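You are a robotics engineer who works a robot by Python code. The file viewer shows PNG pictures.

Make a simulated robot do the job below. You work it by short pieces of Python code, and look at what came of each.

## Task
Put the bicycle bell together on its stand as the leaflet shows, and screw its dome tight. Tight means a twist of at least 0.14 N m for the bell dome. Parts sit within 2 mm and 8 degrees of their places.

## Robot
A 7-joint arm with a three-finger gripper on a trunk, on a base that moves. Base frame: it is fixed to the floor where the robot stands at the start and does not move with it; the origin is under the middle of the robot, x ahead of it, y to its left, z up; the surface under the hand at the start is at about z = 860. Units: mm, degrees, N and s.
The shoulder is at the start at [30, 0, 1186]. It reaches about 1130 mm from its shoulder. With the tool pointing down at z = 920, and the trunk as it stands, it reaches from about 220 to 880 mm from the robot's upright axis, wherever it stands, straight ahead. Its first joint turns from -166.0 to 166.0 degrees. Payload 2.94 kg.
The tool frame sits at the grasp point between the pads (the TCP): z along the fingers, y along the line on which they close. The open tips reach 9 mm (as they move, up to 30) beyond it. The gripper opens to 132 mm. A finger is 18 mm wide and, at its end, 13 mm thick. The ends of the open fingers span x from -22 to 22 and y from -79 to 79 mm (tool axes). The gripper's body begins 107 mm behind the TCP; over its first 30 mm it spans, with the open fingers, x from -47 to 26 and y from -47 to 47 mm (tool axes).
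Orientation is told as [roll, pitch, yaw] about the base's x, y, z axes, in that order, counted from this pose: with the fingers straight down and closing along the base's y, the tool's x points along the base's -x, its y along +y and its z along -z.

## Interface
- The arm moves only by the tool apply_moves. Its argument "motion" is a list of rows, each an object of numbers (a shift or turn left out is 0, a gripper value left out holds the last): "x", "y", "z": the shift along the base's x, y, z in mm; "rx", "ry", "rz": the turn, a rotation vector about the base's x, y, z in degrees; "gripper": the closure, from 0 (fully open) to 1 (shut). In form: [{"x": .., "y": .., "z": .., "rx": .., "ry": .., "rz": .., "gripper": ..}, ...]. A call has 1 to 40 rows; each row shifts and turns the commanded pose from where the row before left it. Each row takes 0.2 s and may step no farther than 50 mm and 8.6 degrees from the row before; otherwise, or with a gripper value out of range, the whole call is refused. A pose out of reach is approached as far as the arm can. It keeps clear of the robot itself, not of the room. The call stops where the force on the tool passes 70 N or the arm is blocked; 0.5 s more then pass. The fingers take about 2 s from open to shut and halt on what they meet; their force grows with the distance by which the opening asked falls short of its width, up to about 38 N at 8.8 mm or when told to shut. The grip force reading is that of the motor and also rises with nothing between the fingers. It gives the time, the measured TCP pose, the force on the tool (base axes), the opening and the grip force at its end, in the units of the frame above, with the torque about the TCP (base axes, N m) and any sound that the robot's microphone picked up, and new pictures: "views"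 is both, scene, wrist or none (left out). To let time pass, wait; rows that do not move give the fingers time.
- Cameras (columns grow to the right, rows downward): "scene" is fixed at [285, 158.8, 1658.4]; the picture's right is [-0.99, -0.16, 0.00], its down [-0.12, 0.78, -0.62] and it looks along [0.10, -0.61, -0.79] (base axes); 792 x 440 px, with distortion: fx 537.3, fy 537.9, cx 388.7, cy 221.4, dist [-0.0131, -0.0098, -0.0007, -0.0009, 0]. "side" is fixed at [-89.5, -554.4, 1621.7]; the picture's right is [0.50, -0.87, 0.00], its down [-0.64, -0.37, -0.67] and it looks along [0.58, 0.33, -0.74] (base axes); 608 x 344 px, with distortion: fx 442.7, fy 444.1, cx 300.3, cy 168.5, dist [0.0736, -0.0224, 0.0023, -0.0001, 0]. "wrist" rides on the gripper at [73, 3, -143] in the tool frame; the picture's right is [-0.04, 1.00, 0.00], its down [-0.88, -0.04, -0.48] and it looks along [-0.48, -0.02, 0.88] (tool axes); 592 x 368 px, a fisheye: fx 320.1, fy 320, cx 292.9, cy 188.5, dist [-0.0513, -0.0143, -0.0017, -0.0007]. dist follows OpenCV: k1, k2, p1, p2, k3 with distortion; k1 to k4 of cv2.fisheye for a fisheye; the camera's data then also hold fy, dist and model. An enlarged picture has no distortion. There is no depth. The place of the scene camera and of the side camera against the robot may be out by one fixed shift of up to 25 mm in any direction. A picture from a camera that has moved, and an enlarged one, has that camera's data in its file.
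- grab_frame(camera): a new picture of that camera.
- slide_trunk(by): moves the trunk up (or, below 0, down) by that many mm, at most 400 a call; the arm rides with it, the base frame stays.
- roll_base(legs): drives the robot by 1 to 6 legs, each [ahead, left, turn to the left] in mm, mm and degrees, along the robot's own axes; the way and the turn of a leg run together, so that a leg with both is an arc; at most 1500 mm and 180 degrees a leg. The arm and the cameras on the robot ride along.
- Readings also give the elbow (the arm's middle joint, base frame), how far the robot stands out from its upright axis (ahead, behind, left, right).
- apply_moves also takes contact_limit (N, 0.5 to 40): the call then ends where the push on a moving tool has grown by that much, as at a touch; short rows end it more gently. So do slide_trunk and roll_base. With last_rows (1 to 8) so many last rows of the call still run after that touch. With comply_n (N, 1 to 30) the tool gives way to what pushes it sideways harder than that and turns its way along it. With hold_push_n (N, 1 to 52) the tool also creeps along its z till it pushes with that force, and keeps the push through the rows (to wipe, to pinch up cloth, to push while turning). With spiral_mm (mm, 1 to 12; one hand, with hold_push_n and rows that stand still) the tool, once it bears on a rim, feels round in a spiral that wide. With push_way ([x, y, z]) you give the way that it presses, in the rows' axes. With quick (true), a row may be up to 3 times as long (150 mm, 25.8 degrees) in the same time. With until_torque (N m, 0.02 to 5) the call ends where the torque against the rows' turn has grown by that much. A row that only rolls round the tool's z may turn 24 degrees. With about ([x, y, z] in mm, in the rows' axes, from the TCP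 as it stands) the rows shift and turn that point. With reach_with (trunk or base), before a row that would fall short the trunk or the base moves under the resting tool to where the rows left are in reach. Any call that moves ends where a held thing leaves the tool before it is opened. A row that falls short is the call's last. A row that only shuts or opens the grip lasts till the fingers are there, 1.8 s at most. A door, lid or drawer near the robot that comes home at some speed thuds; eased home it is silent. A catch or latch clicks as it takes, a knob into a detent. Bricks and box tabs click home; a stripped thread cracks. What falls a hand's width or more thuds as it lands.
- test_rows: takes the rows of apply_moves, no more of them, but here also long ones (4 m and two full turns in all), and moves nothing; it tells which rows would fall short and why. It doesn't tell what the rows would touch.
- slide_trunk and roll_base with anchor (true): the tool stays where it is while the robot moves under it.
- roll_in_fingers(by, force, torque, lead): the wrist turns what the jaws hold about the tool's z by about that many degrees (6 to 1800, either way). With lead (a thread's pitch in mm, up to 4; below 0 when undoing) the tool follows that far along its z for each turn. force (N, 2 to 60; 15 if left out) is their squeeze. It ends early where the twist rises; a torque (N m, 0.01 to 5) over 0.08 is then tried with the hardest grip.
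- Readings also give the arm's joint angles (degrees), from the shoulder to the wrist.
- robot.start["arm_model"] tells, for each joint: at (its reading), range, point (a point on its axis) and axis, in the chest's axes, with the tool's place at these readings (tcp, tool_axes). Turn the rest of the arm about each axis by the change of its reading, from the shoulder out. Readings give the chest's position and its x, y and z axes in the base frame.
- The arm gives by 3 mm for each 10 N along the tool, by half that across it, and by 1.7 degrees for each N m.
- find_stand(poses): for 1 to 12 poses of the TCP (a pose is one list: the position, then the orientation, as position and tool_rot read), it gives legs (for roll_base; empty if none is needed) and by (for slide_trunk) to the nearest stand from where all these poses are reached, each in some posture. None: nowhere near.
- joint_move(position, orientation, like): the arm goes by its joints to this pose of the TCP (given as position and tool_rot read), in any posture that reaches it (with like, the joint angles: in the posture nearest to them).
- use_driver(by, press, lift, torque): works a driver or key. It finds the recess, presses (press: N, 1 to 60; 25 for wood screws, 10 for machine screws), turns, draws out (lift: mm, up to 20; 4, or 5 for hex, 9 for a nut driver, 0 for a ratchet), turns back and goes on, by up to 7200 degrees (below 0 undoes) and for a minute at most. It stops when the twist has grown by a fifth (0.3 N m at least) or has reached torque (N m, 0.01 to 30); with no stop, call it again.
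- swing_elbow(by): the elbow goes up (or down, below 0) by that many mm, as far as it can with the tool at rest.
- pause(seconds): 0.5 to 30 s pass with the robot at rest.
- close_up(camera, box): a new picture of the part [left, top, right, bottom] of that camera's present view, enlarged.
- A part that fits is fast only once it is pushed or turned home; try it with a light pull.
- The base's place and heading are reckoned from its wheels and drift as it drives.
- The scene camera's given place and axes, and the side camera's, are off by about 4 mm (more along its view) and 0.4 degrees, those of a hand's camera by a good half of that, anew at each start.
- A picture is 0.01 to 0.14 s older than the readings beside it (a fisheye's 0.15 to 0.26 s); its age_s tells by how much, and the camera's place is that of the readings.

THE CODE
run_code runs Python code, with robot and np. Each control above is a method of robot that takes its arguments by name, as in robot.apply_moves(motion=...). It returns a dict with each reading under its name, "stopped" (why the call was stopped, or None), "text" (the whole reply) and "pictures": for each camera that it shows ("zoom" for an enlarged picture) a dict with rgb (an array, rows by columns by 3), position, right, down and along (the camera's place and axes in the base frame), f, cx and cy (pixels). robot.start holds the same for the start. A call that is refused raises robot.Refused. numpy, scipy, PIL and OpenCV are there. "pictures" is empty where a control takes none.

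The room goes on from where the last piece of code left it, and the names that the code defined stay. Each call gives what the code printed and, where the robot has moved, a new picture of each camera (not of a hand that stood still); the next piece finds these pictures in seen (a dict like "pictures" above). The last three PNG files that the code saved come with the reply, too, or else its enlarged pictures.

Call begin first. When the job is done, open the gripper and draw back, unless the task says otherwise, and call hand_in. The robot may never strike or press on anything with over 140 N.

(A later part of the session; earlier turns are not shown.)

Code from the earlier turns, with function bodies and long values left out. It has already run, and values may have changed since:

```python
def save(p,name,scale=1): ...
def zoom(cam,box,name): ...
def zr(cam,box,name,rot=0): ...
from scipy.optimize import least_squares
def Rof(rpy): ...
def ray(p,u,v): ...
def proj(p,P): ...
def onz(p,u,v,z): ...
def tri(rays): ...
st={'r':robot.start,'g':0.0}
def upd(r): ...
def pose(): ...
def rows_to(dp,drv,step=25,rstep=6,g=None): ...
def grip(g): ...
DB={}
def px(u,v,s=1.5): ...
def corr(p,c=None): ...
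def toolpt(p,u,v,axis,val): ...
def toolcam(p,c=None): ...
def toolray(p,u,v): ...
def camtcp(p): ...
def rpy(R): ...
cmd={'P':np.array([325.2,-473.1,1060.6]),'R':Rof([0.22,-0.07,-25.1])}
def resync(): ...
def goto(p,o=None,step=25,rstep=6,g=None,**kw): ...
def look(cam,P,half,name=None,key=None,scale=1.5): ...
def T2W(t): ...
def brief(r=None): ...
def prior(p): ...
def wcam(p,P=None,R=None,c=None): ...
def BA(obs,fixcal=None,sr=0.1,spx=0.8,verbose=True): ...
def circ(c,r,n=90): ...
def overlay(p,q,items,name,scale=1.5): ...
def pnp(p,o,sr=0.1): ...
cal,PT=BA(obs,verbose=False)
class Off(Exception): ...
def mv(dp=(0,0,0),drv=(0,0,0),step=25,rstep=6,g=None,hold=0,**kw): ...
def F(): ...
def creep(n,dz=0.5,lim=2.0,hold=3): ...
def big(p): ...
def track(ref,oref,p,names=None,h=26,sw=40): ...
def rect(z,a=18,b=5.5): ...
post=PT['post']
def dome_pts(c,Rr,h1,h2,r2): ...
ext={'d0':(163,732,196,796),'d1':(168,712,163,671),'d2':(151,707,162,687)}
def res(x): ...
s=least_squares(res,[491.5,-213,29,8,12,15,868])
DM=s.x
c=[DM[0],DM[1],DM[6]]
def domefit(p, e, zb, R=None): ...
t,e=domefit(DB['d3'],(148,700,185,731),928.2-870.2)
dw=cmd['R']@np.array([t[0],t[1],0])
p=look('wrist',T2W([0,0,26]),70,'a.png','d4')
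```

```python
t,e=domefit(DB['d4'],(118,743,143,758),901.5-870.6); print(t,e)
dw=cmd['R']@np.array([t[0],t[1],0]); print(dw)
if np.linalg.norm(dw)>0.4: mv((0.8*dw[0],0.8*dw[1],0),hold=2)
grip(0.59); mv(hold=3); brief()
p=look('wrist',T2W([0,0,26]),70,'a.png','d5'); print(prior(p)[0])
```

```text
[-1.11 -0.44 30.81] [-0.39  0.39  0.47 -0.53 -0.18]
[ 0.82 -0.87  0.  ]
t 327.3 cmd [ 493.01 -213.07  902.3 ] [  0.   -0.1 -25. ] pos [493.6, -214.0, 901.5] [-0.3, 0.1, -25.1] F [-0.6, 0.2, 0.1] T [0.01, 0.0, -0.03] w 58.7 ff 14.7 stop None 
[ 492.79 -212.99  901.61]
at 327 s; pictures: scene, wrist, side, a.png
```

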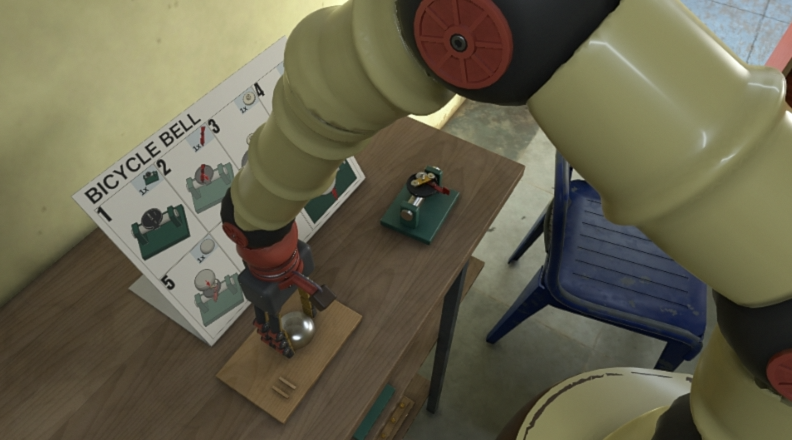

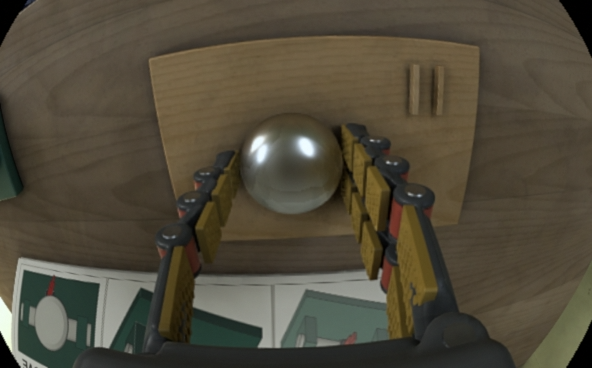

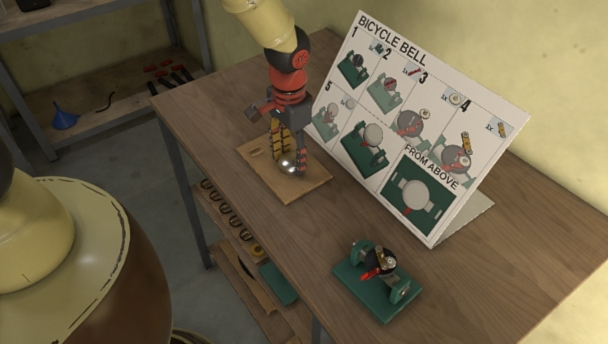

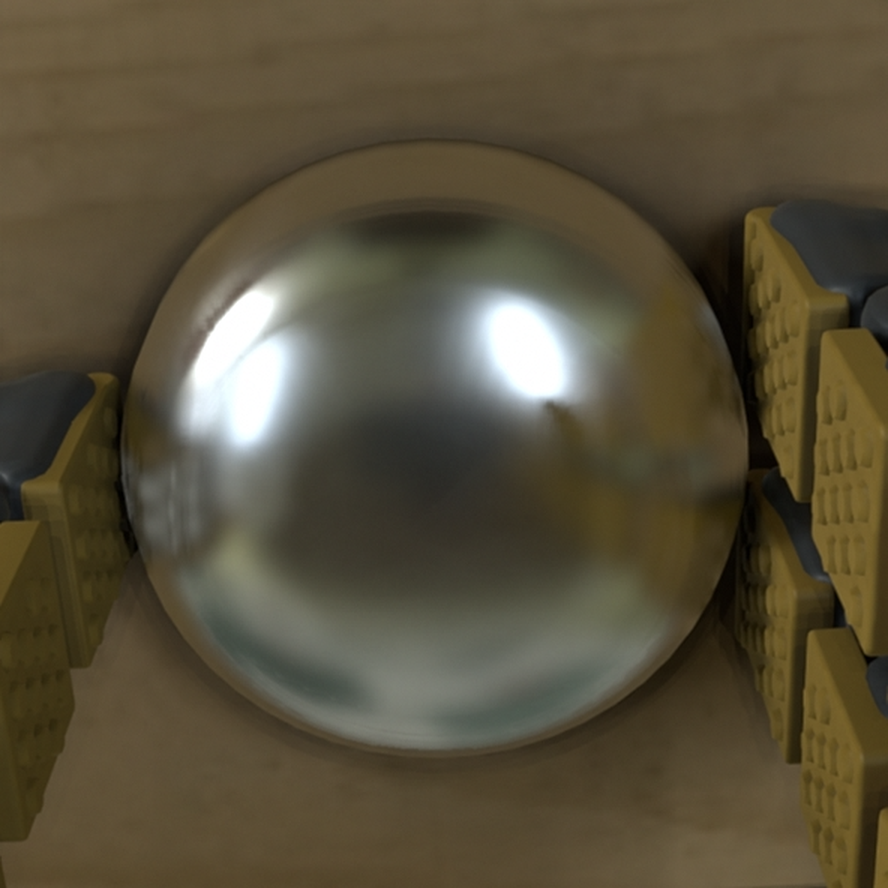

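```python
t,e=domefit(DB['d5'],(122,748,139,756),901.5-870.6); print(t,e)
grip(0.605); mv(hold=2); brief()
mv((0,0,8),step=2); mv((0,0,60),step=12); mv(hold=2); brief()
goto([430,-330,1030],step=20); mv(hold=2); brief()
p=look('wrist',T2W([0,0,26]),70,'a.png','d6')
look('side',T2W([0,0,22]),28,'b.png'); look('scene',T2W([0,0,22]),32,'c.png')
```

```text
[-0.16  0.05 30.78] [-0.45  0.45  0.56 -0.63 -0.25]
t 328.6 cmd [ 493.01 -213.07  902.3 ] [  0.   -0.1 -25. ] pos [493.6, -214.7, 901.5] [-0.2, 0.2, -25.1] F [-0.7, 1.5, 2.1] T [0.05, -0.03, 0.0] w 58.7 ff 22.0 stop None 
t 331.9 cmd [ 493.01 -213.07  970.3 ] [  0.   -0.1 -25. ] pos [493.5, -213.1, 971.3] [-0.3, 0.2, -25.1] F [0.2, 0.0, -0.7] T [0.03, -0.01, -0.01] w 58.7 ff 21.6 stop None 
t 334.8 cmd [ 430. -330. 1030.] [  0.   -0.1 -25. ] pos [430.4, -329.6, 1030.2] [0.0, 0.2, -25.0] F [0.4, 0.0, 0.0] T [-0.01, -0.02, 0.01] w 58.7 ff 22.1 stop None
at 335 s; pictures: scene, wrist, side, a.png, b.png, c.png
```

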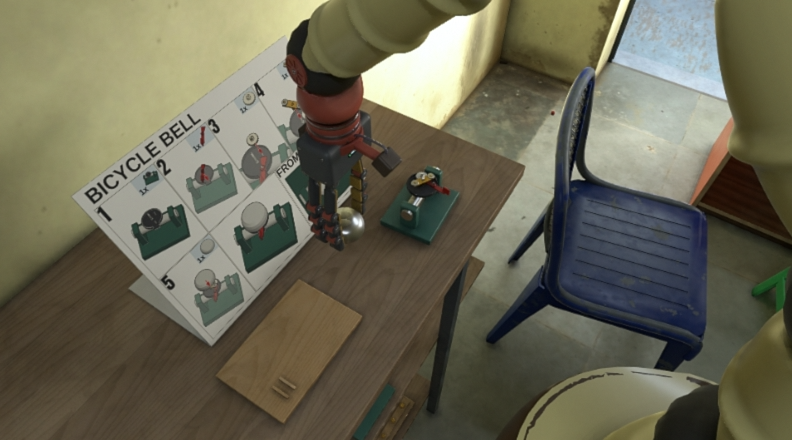

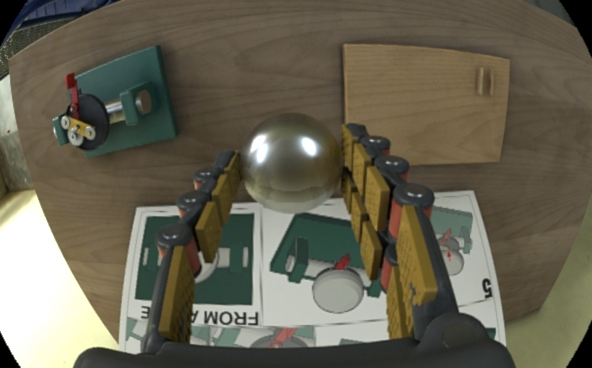

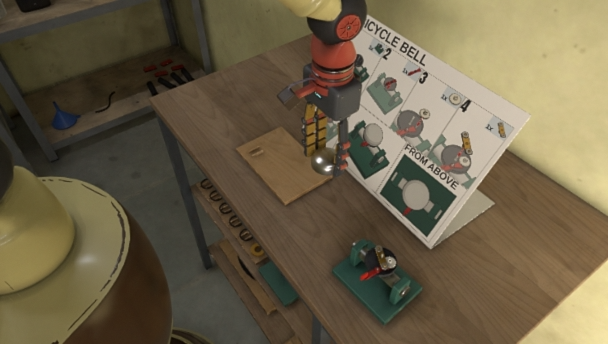

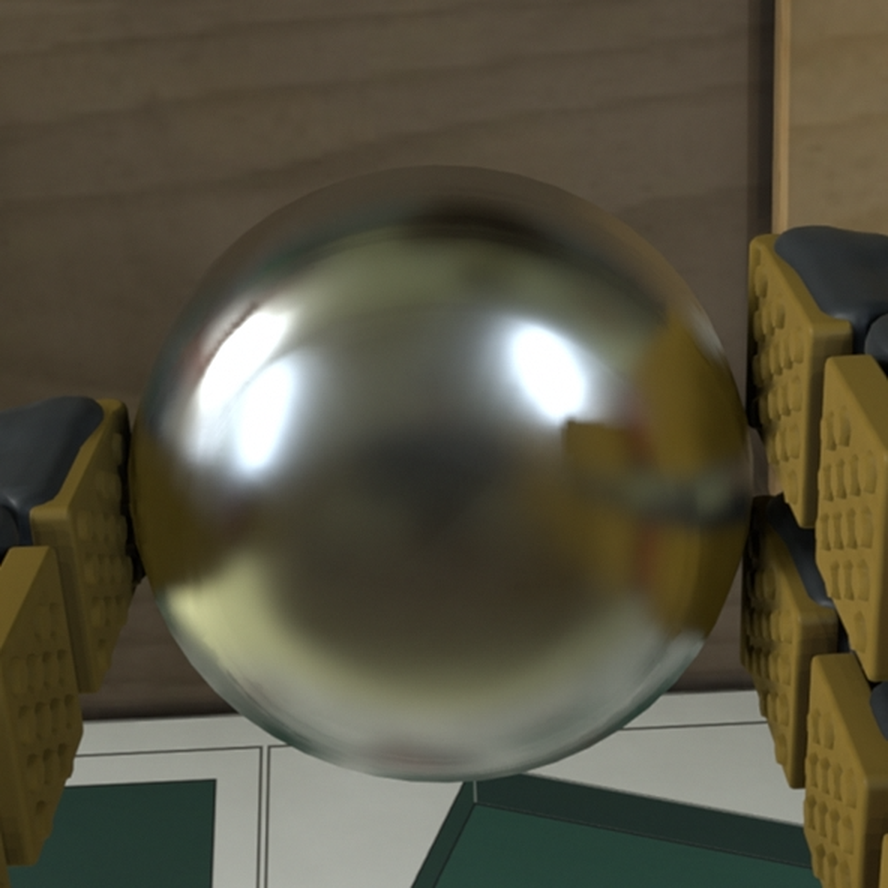

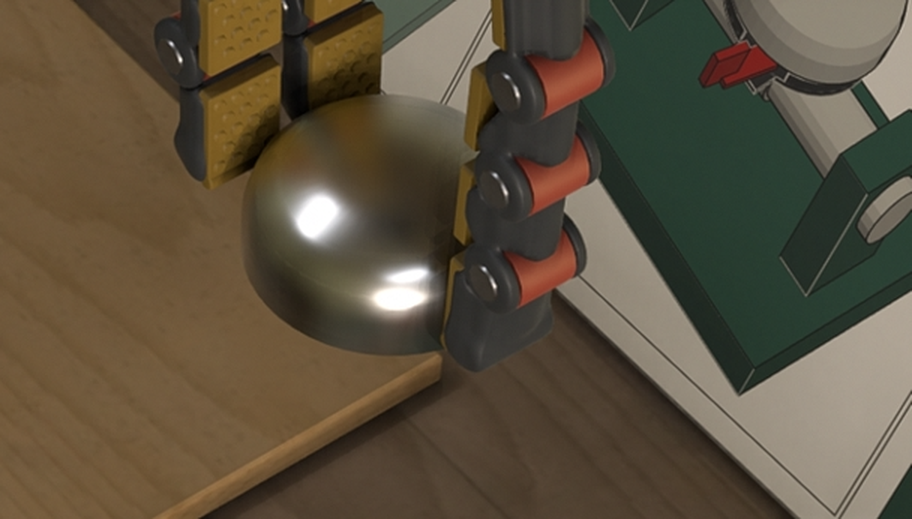

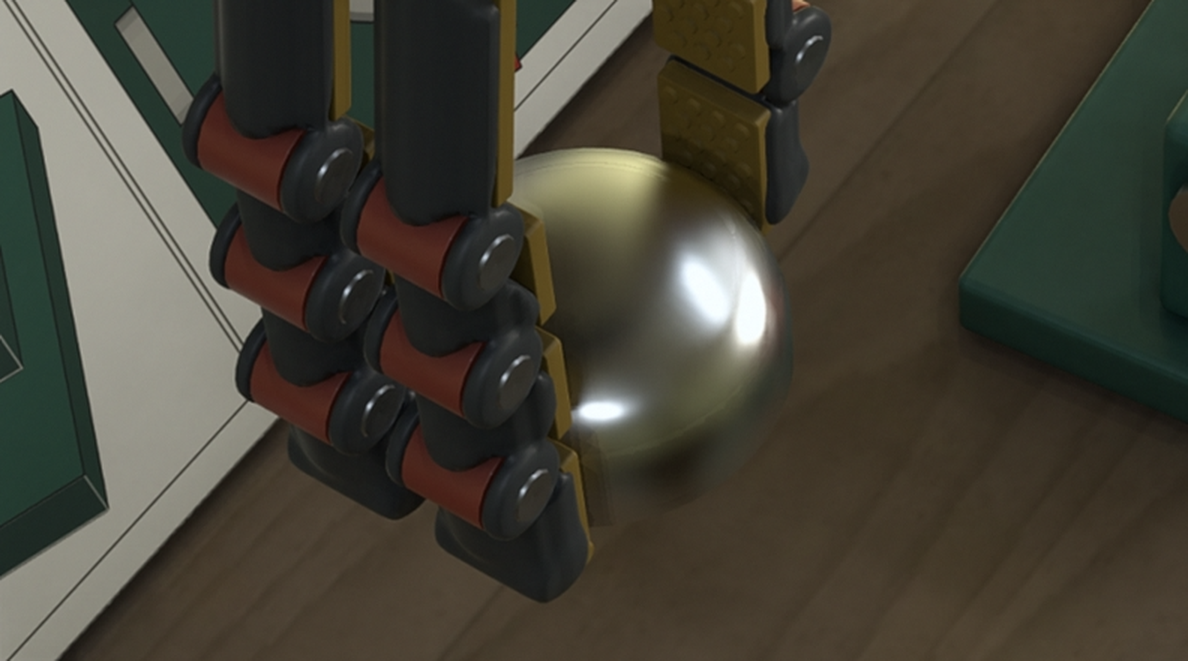

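```python
t,e=domefit(DB['d6'],(None,753,165,781),30.8); print(t,e)
goto([post[0],post[1],1030],[0,-0.1,18],step=20); goto([post[0],post[1],998],step=6); mv(hold=2); brief()
p=look('wrist',T2W([28,0,55]),65,'a.png','d7')
overlay(p,wcam(p),[(PT[n][None],(0,255,0)) for n in ['post','lp','gp','A','B']],'b.png')
look('side',[post[0],post[1],955],30,'c.png')
```

```text
[ 0.04 -0.08 30.47] [-0.    0.31 -0.4  -0.65]
t 339.5 cmd [ 327.66 -489.67  998.  ] [ 0.  -0.1 18. ] pos [327.6, -490.8, 1000.3] [0.1, -0.1, 17.9] F [0.5, 0.6, 0.2] T [0.02, -0.01, 0.03] w 58.7 ff 21.9 stop None
at 340 s; pictures: scene, wrist, side, a.png, b.png, c.png
```

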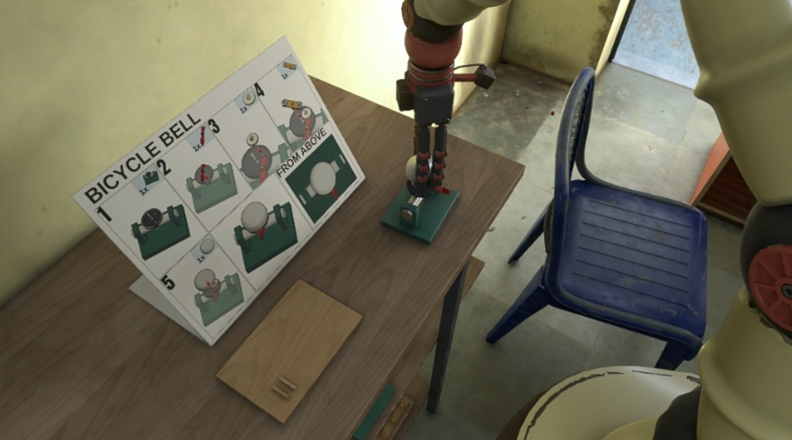

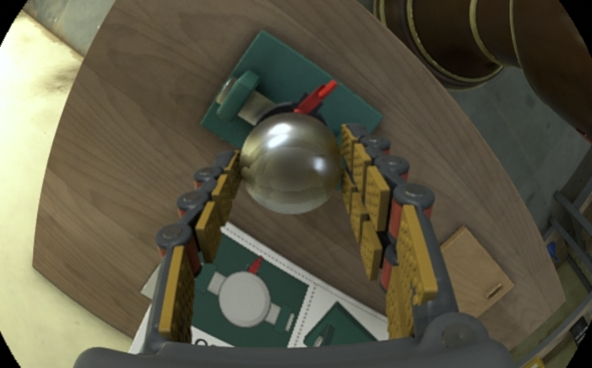

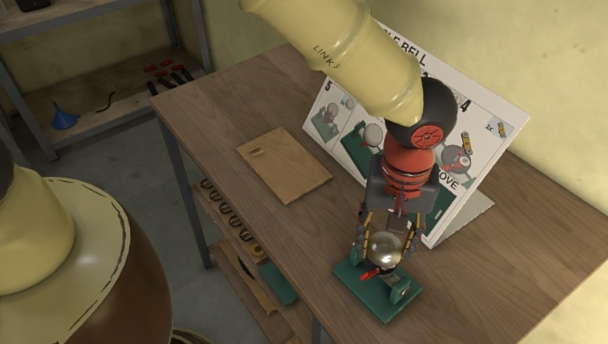

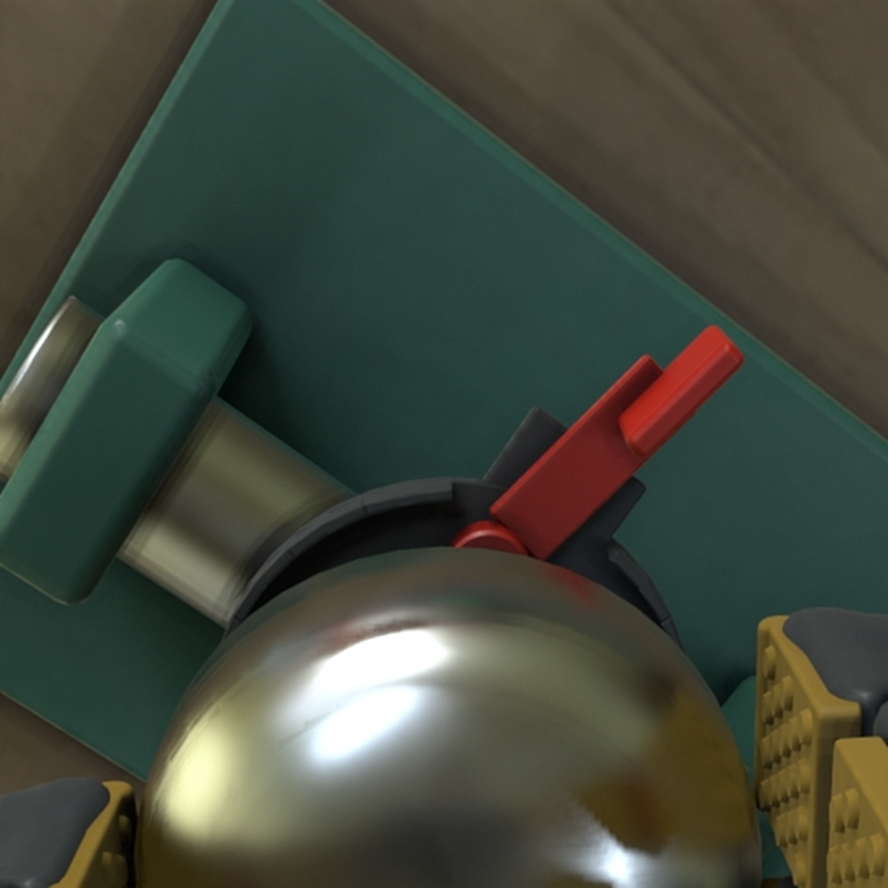

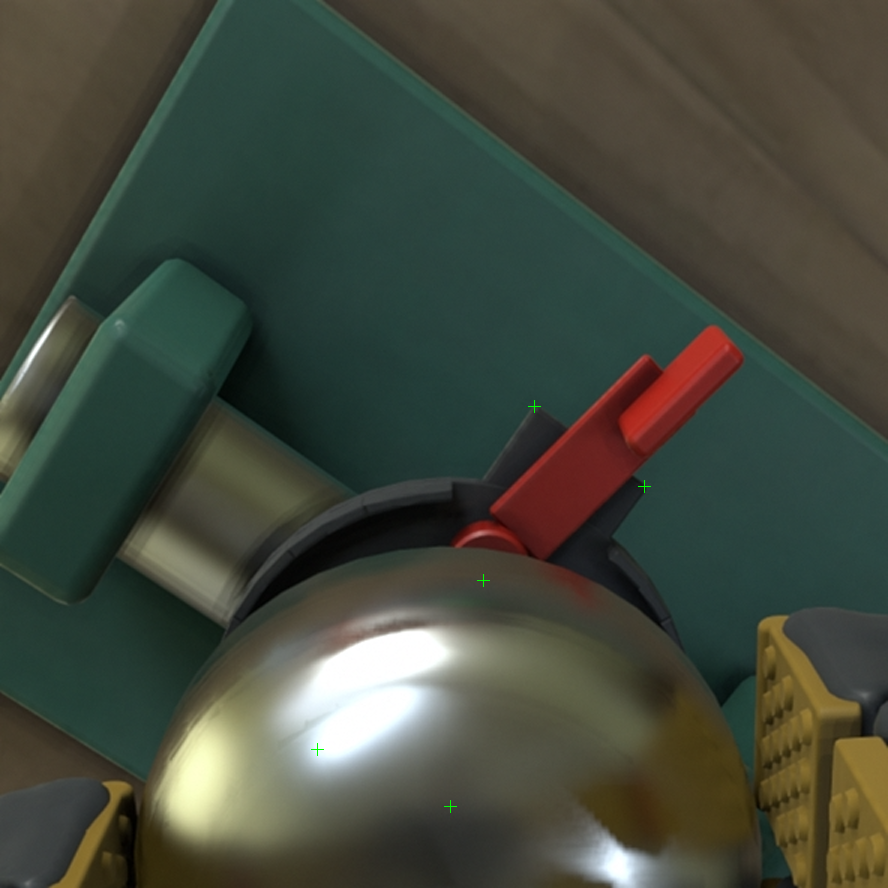

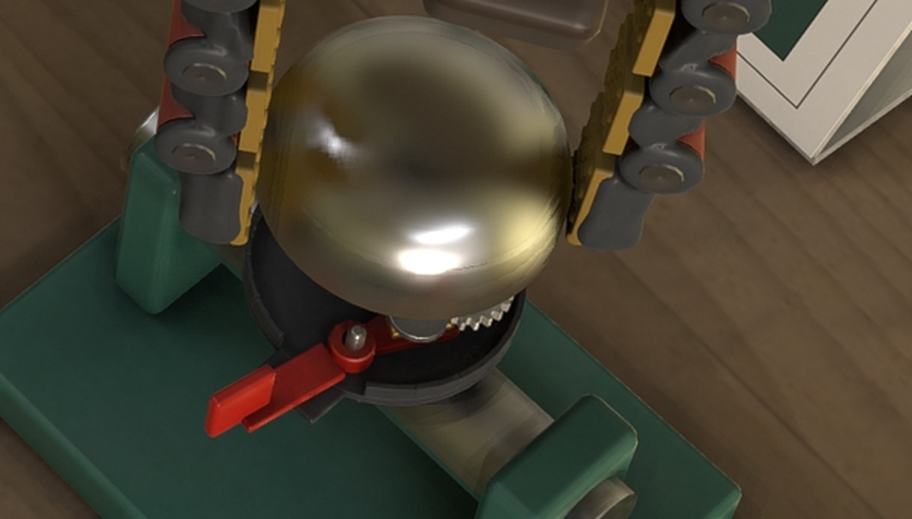

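```python
od=dict(A=(535,407),B=(645,486))
DBt=np.array([0,0,20.])
def dservo(key='d8'):
    p=look('wrist',T2W([28,0,45]),65,None,key)
    o=track(DB['d7'],od,p,h=18); P,R,e=pnp(p,o); dd=post-(P+R@DBt); print(o,P,rpy(R),e,dd); return dd,P,R,p
P,R,e=pnp(DB['d7'],od); dd=post-(P+R@DBt); print(P,dd)
mv((dd[0],dd[1],0)); mv((0,0,984-P[2]),step=3,hold=2); print(F())
for i in range(4):
    dd,P,R,p=dservo()
    if np.linalg.norm(dd[:2])<0.3: break
    mv((0.6*dd[0],0.6*dd[1],0),hold=2)
ok=creep(30,lim=1.8)
dd,P,R,p=dservo(); save(p,'a.png',1.5)
look('side',[post[0],post[1],945],30,'b.png'); look('scene',[post[0],post[1],945],30,'c.png')
```

```text
[ 327.21 -490.16  998.79] [  0.41   0.46 -22.3 ]
[ 0.09 -0.06 -0.59]
{'A': (np.int64(534), np.int64(401)), 'B': (np.int64(653), np.int64(486))} [ 328.61 -489.67  983.12] [ 0.07 -0.11 17.91] [-0.02 -0.43 -0.05  0.52] [-0.98 -0.04 -6.62]
{'A': (np.int64(538), np.int64(408)), 'B': (np.int64(657), np.int64(493))} [ 327.44 -490.35  982.94] [ 0.09 -0.12 17.95] [-0.   -0.39 -0.16  0.37] [ 0.19  0.64 -6.44]
{'A': (np.int64(535), np.int64(415)), 'B': (np.int64(654), np.int64(499))} [ 327.42 -490.05  982.83] [ 0.01 -0.11 17.91] [-0.01 -0.73 -0.18  0.62] [ 0.2   0.36 -6.33]
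{'A': (np.int64(531), np.int64(411)), 'B': (np.int64(649), np.int64(497))} [ 328.21 -489.35  982.91] [ 0.05 -0.13 17.94] [-0.33 -0.11  0.21  0.07] [-0.59 -0.35 -6.41]
982.7 [327.3, -490.7, 983.3] [-0.46  0.16 -1.03] 
982.2 [326.5, -489.5, 981.5] [-0.26 -0.17 -0.41] 
981.7 [326.5, -489.6, 981.5] [-0.03  0.26 -0.52] 
981.2 [326.8, -489.8, 981.0] [-0.45  0.29 -0.6 ] 
980.7 [327.5, -489.4, 979.1] [-0.06 -0.08 -0.21] 
980.2 [326.5, -488.5, 980.1] [-0.05  0.   -0.32] 
979.7 [326.5, -487.9, 978.9] [-0.53  0.38 -0.68] 
979.2 [327.3, -488.9, 979.2] [-0.23  0.05 -0.15] 
978.7 [327.3, -488.9, 979.2] [-0.3   0.15 -0.61] 
978.2 [327.3, -488.9, 979.2] [-0.24  0.01 -0.44] 
977.7 [328.0, -489.6, 977.2] [ 0.07  0.12 -0.69] 
977.2 [327.9, -489.5, 977.1] [ 0.06 -1.85  0.97] 
976.7 [325.0, -489.7, 975.4] [-0.33 -1.85 -0.11] 
976.2 [325.0, -489.7, 975.4] [ 0.71 -2.83 -0.64] 
975.7 [326.5, -489.8, 975.7] [-1.27 -3.41  0.03] 
limit
{'A': (np.int64(525), np.int64(418)), 'B': (np.int64(648), np.int64(507))} [ 327.07 -489.36  975.48] [-0.09 -0.   17.9 ] [-0.15  0.02  0.18  0.02] [ 0.58 -0.28  1.02]
at 359 s; pictures: scene, wrist, side, a.png, b.png, c.png
```

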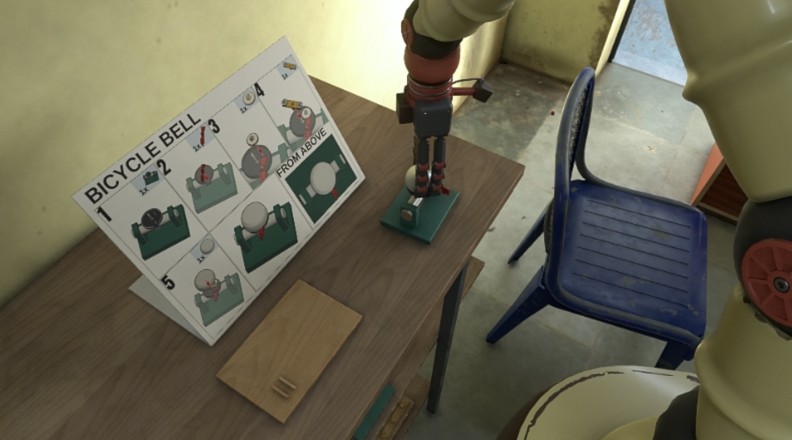

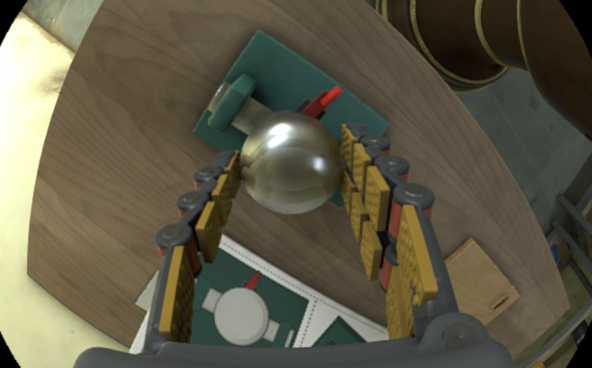

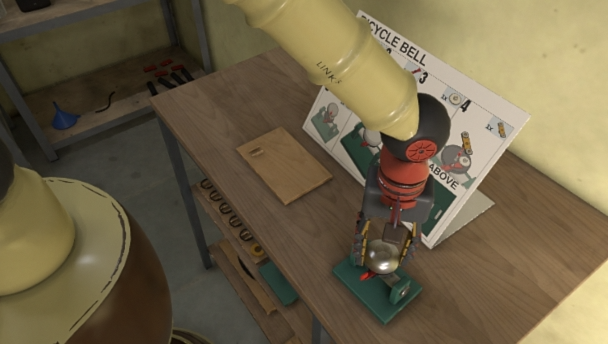

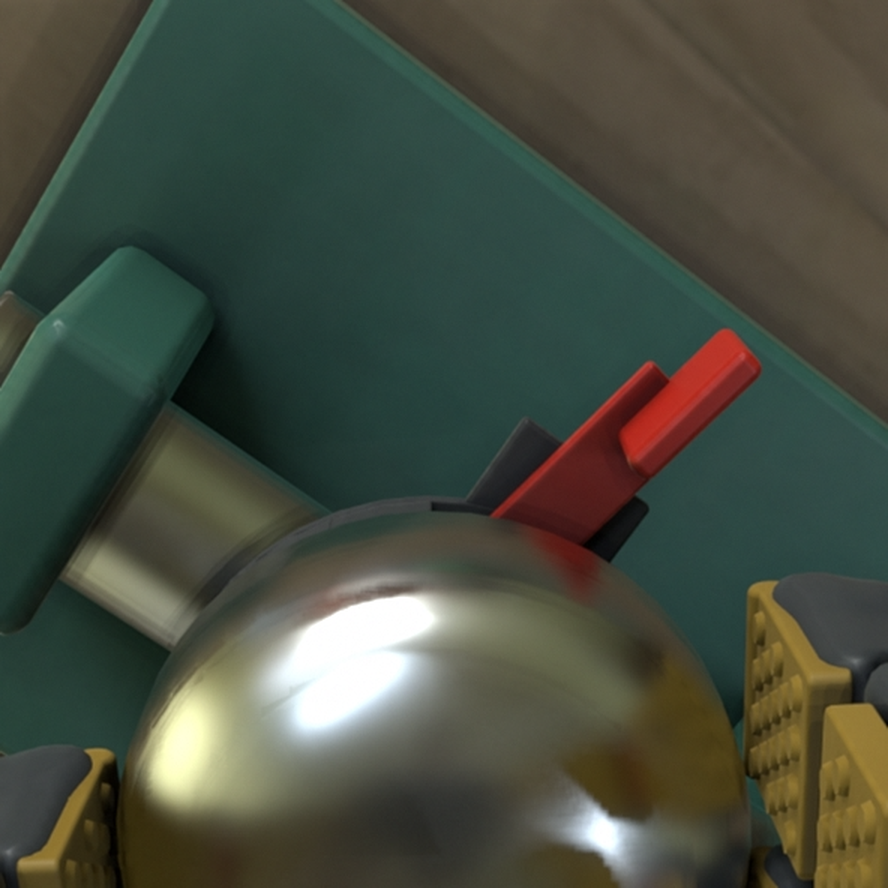

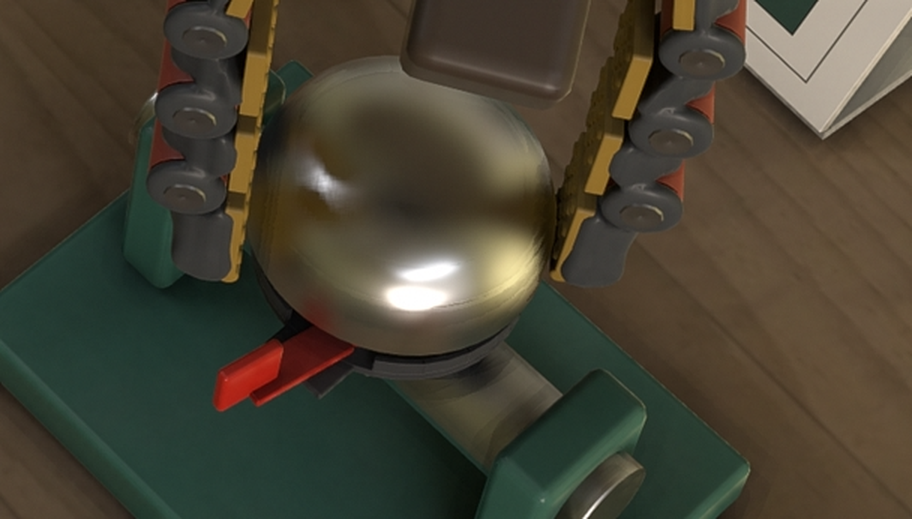

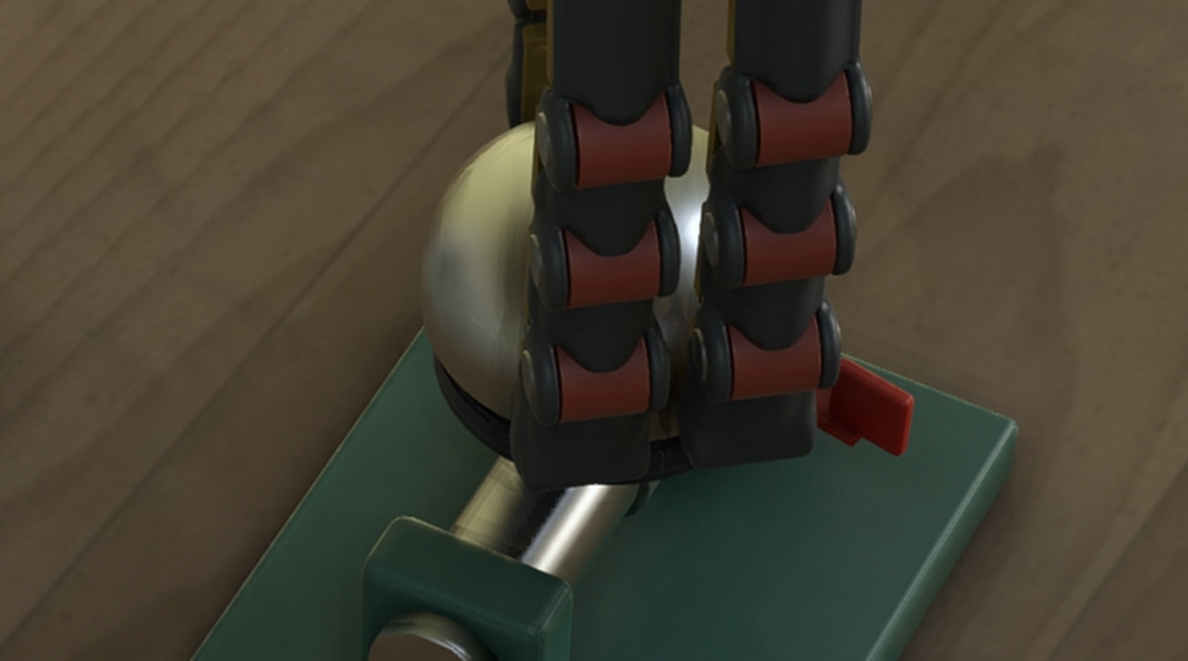

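```python
def ccreep(n,dz=0.4,lim=3.0):
    for i in range(n):
        f=F(); lat=np.clip(0.1*f[:2],-0.4,0.4) if np.linalg.norm(f[:2])>1.0 else np.zeros(2)
        r=mv((lat[0],lat[1],-dz),hold=4); f=F()
        print(cmd['P'],r['position'],f,r['ft_torque'],r.get('sound',''))
        if f[2]>lim or np.linalg.norm(f[:2])>7: print('limit'); return False
    return True
ccreep(2,dz=0)
ccreep(14)
dd,P,R,p=dservo(); save(p,'a.png',1.5)
look('side',[post[0],post[1],945],30,'b.png')
```

```text
[ 327.26 -489.2   975.71] [326.5, -490.0, 975.6] [-0.42 -0.98 -0.65] [-0.01, -0.01, -0.01] 
[ 327.22 -489.3   975.71] [326.5, -490.0, 975.7] [ 0.29  0.06 -0.45] [0.03, 0.02, 0.02] 
[ 327.22 -489.3   975.31] [327.7, -490.0, 975.5] [0.12 0.01 0.47] [-0.08, -0.01, 0.01] 
[ 327.22 -489.3   974.91] [327.7, -490.0, 975.5] [ 0.08 -0.29  0.34] [-0.06, -0.03, 0.03] 
[ 327.22 -489.3   974.51] [327.7, -489.9, 975.5] [-0.05 -0.09  0.64] [-0.07, -0.02, -0.01] 
[ 327.22 -489.3   974.11] [327.7, -489.9, 975.5] [0.23 1.19 2.14] [-0.04, -0.02, -0.02] 
[ 327.24 -489.18  973.71] [327.7, -490.0, 975.5] [0.09 1.92 4.22] [-0.06, -0.01, 0.03] 
limit
{'A': (np.int64(537), np.int64(430)), 'B': (np.int64(660), np.int64(519))} [ 327.09 -489.67  973.71] [-0.11 -0.14 18.06] [-0.3  -0.25  0.25  0.23] [0.51 0.02 2.79]
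at 367 s; pictures: scene, wrist, side, a.png, b.png
```

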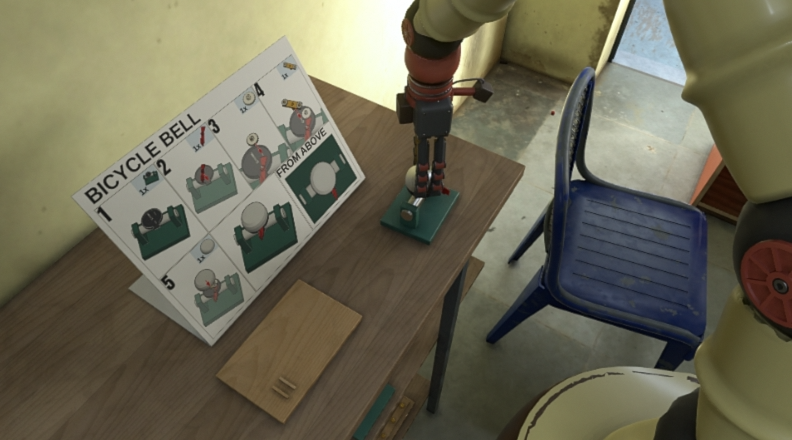

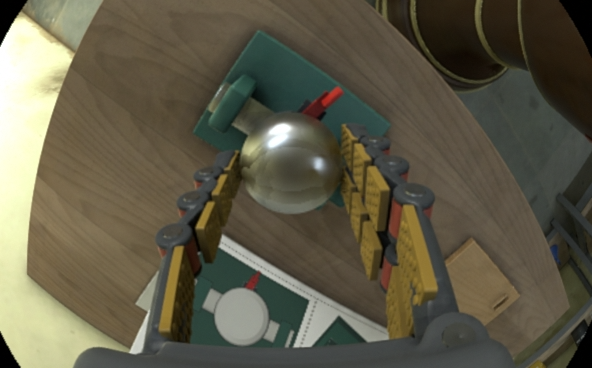

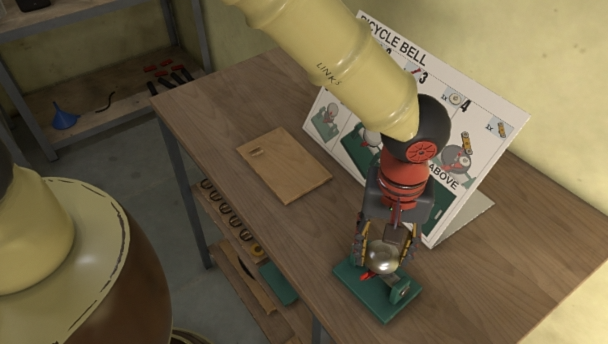

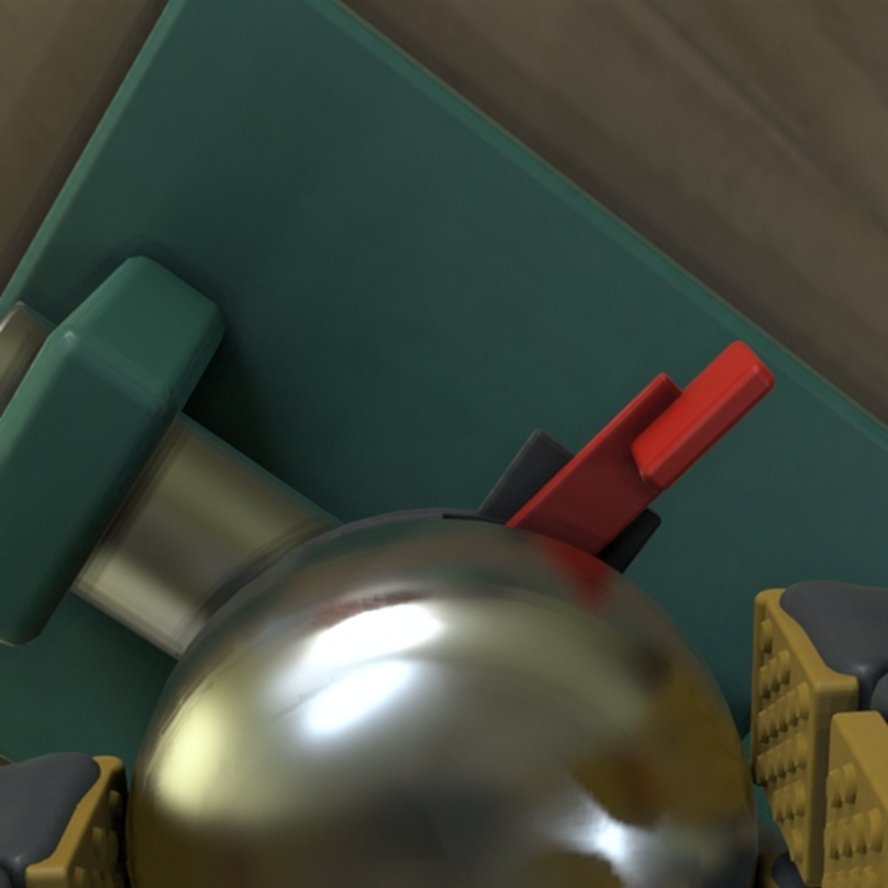

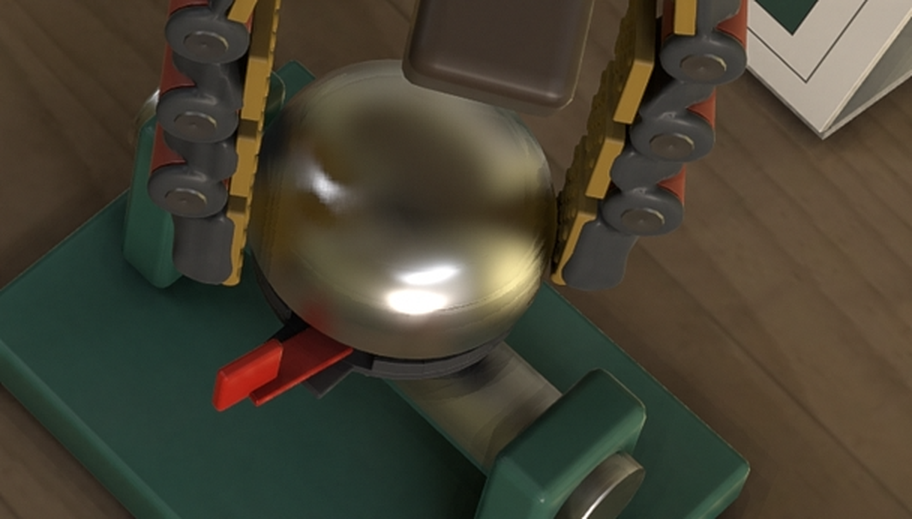

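```python
print([k for k in st['r'].keys()])
for i in range(6):
    r=mv(drv=(0,0,-15),rstep=5,hold=3); print(rpy(cmd['R'])[2].round(1),r['position'],r['tool_rot'],F(),r['ft_torque'],r.get('sound',''),r['grip_width'])
    if abs(r['ft_torque'][2])>0.15 or np.linalg.norm(F())>12: break
p=look('wrist',T2W([28,0,45]),65,'a.png','d9')
look('side',[post[0],post[1],945],30,'b.png'); look('scene',[post[0],post[1],945],30,'c.png')
```

```text
['stopped', 'text', 't', 'position', 'tool_rot', 'wrist_force', 'mean force', 'ft_torque', 'grip_width', 'finger_force', 'joint angles', 'elbow', "joints allow a turn about the tool's z of", 'trunk travel left (down, up)', 'robot x, y, heading', 'stands out', 'chest position', 'chest axes', 'pictures']
3.0 [327.6, -489.7, 975.5] [-0.1, 0.0, 3.1] [0.7  1.19 2.94] [-0.06, -0.02, 0.04]  58.2
-12.0 [327.7, -489.5, 975.4] [-0.1, -0.1, -11.9] [0.39 1.3  2.88] [-0.03, -0.06, -0.01]  58.2
-27.0 [326.1, -489.1, 975.9] [0.0, 0.0, -27.0] [0.9  1.73 2.56] [-0.03, -0.02, 0.05]  58.2
-42.0 [326.3, -489.0, 975.9] [-0.1, 0.2, -41.9] [0.48 1.39 2.64] [-0.01, 0.0, 0.06]  58.2
-57.0 [326.4, -489.0, 975.9] [0.0, 0.2, -56.8] [2.74 2.31 2.27] [0.03, -0.08, 0.04]  58.2
-72.0 [326.6, -488.9, 975.8] [0.0, 0.1, -72.3] [4.03 2.12 2.25] [0.07, 0.01, 0.02]  58.2
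at 375 s; pictures: scene, wrist, side, a.png, b.png, c.png
```

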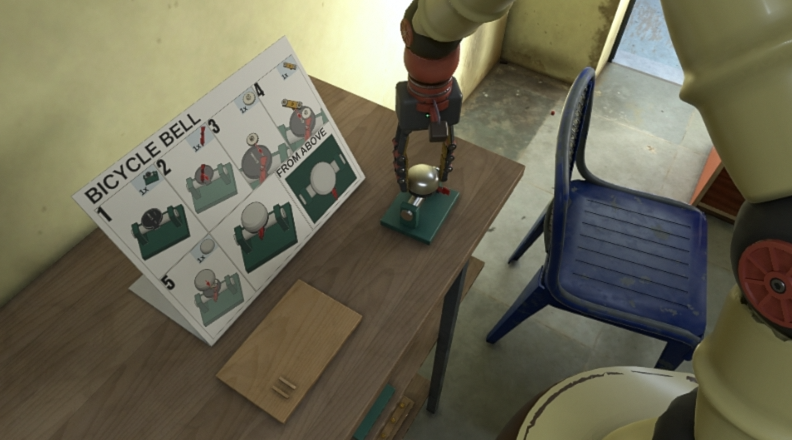

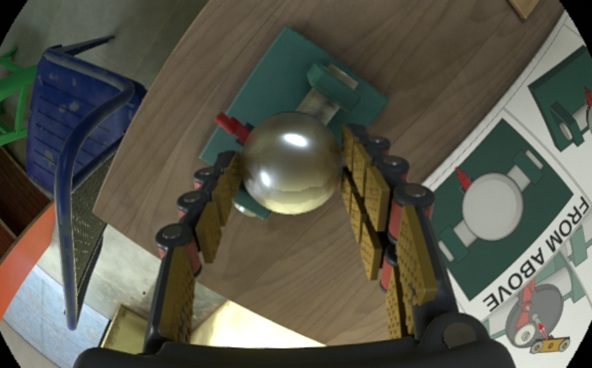

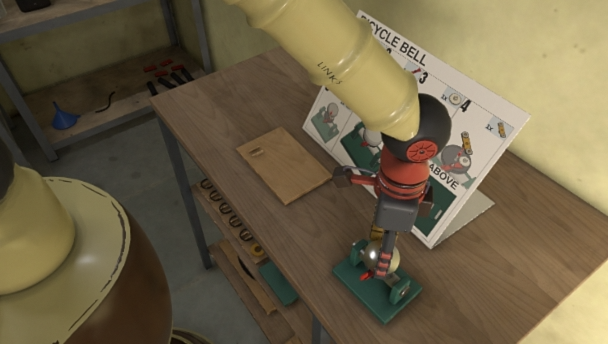

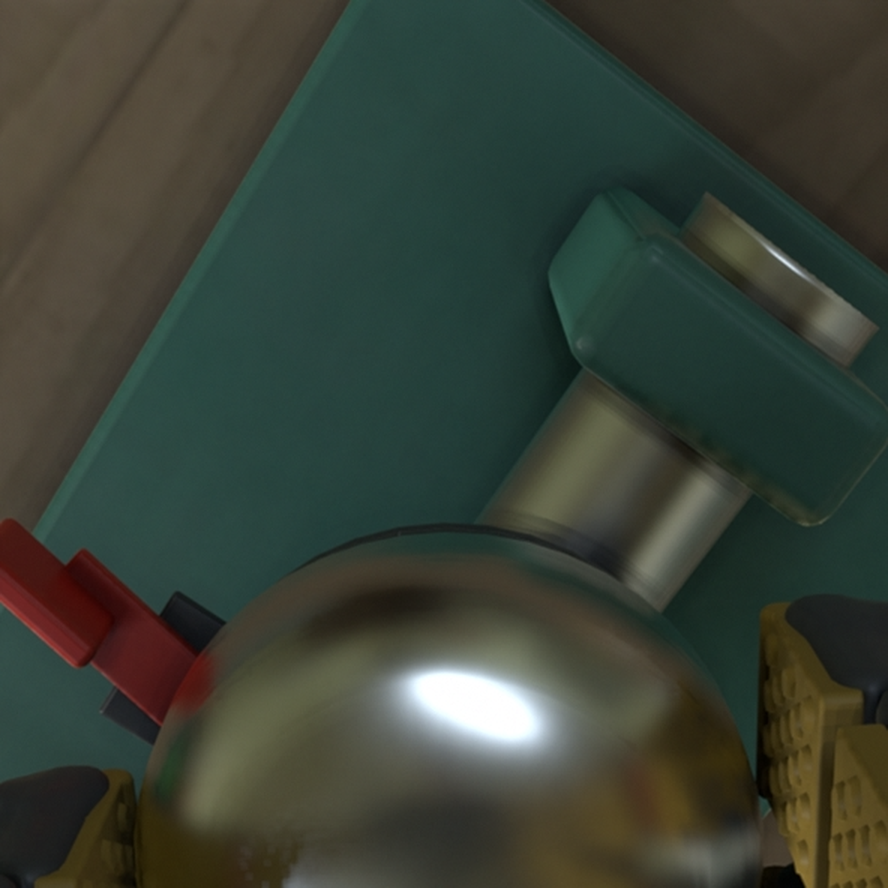

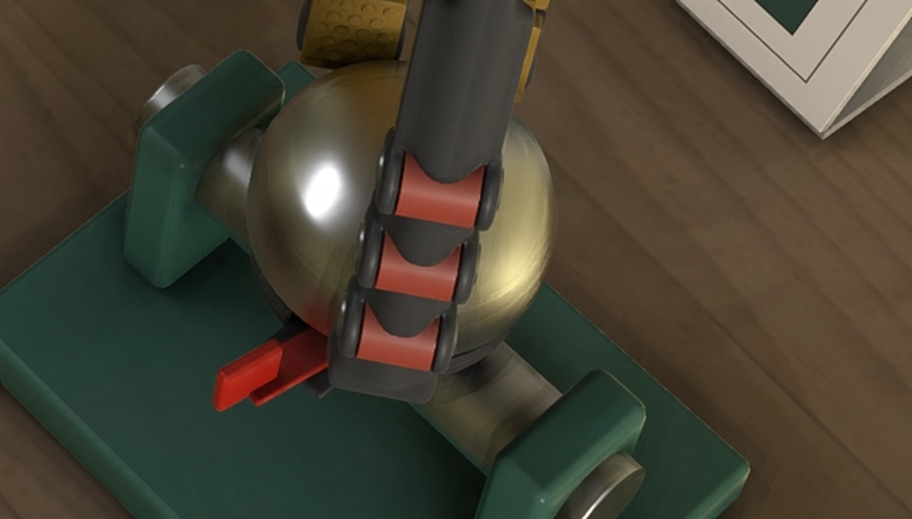

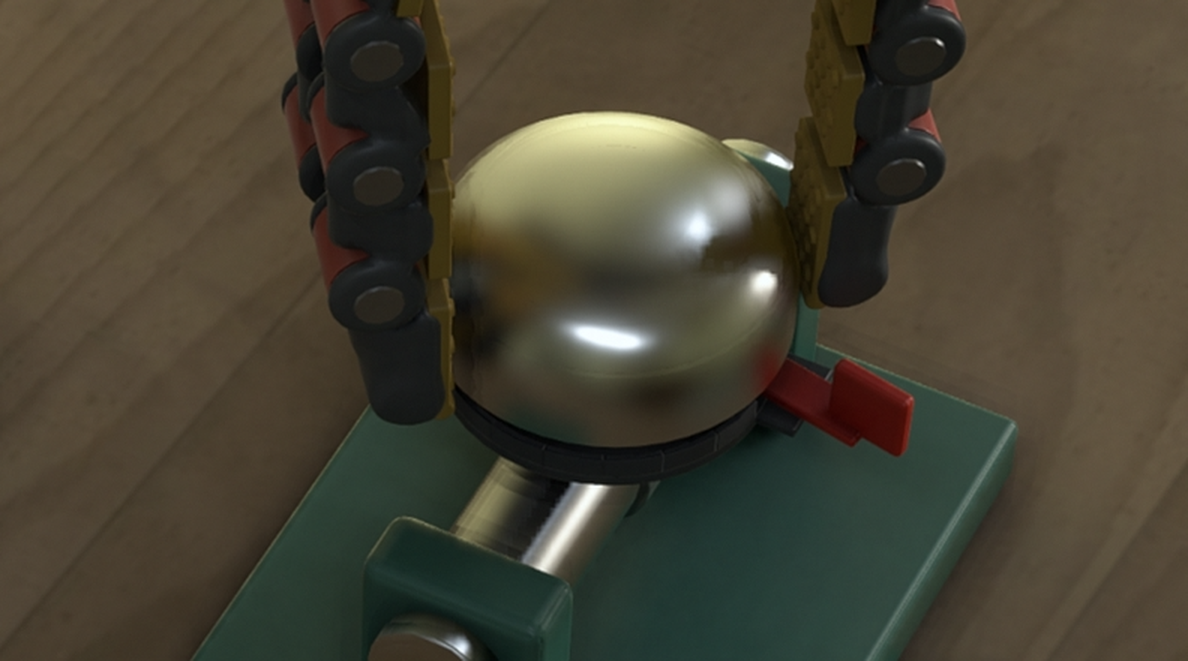

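```python
def sc_ref():
    r=robot.close_up(camera='scene',box=[400,155,450,205]); return r['pictures']['zoom']
SC0=sc_ref()
mv((0.4,0.25,0),hold=4); print(F())
zc=cmd['P'][2]
for i in range(7):
    r=mv((0,0,0.5),hold=4); print(cmd['P'],r['position'],F())
    if F()[2]<-2.5: break
SC1=sc_ref(); save(np.concatenate([SC0['rgb'][:,150:640],SC1['rgb'][:,150:640]],1),'a.png',1.5)
```

```text
[4.18 2.01 2.52]
[ 327.64 -488.93  974.21] [326.6, -488.8, 975.8] [1.51 1.74 2.76]
[ 327.64 -488.93  974.71] [326.6, -488.8, 975.8] [1.1  0.91 0.08]
[ 327.64 -488.93  975.21] [326.6, -488.8, 975.8] [ 0.93  0.43 -0.64]
[ 327.64 -488.93  975.71] [326.6, -488.8, 975.8] [ 0.86  0.87 -0.6 ]
[ 327.64 -488.93  976.21] [326.6, -488.8, 975.8] [ 3.63  1.04 -2.65]
at 381 s; pictures: scene, wrist, side, a.png
```

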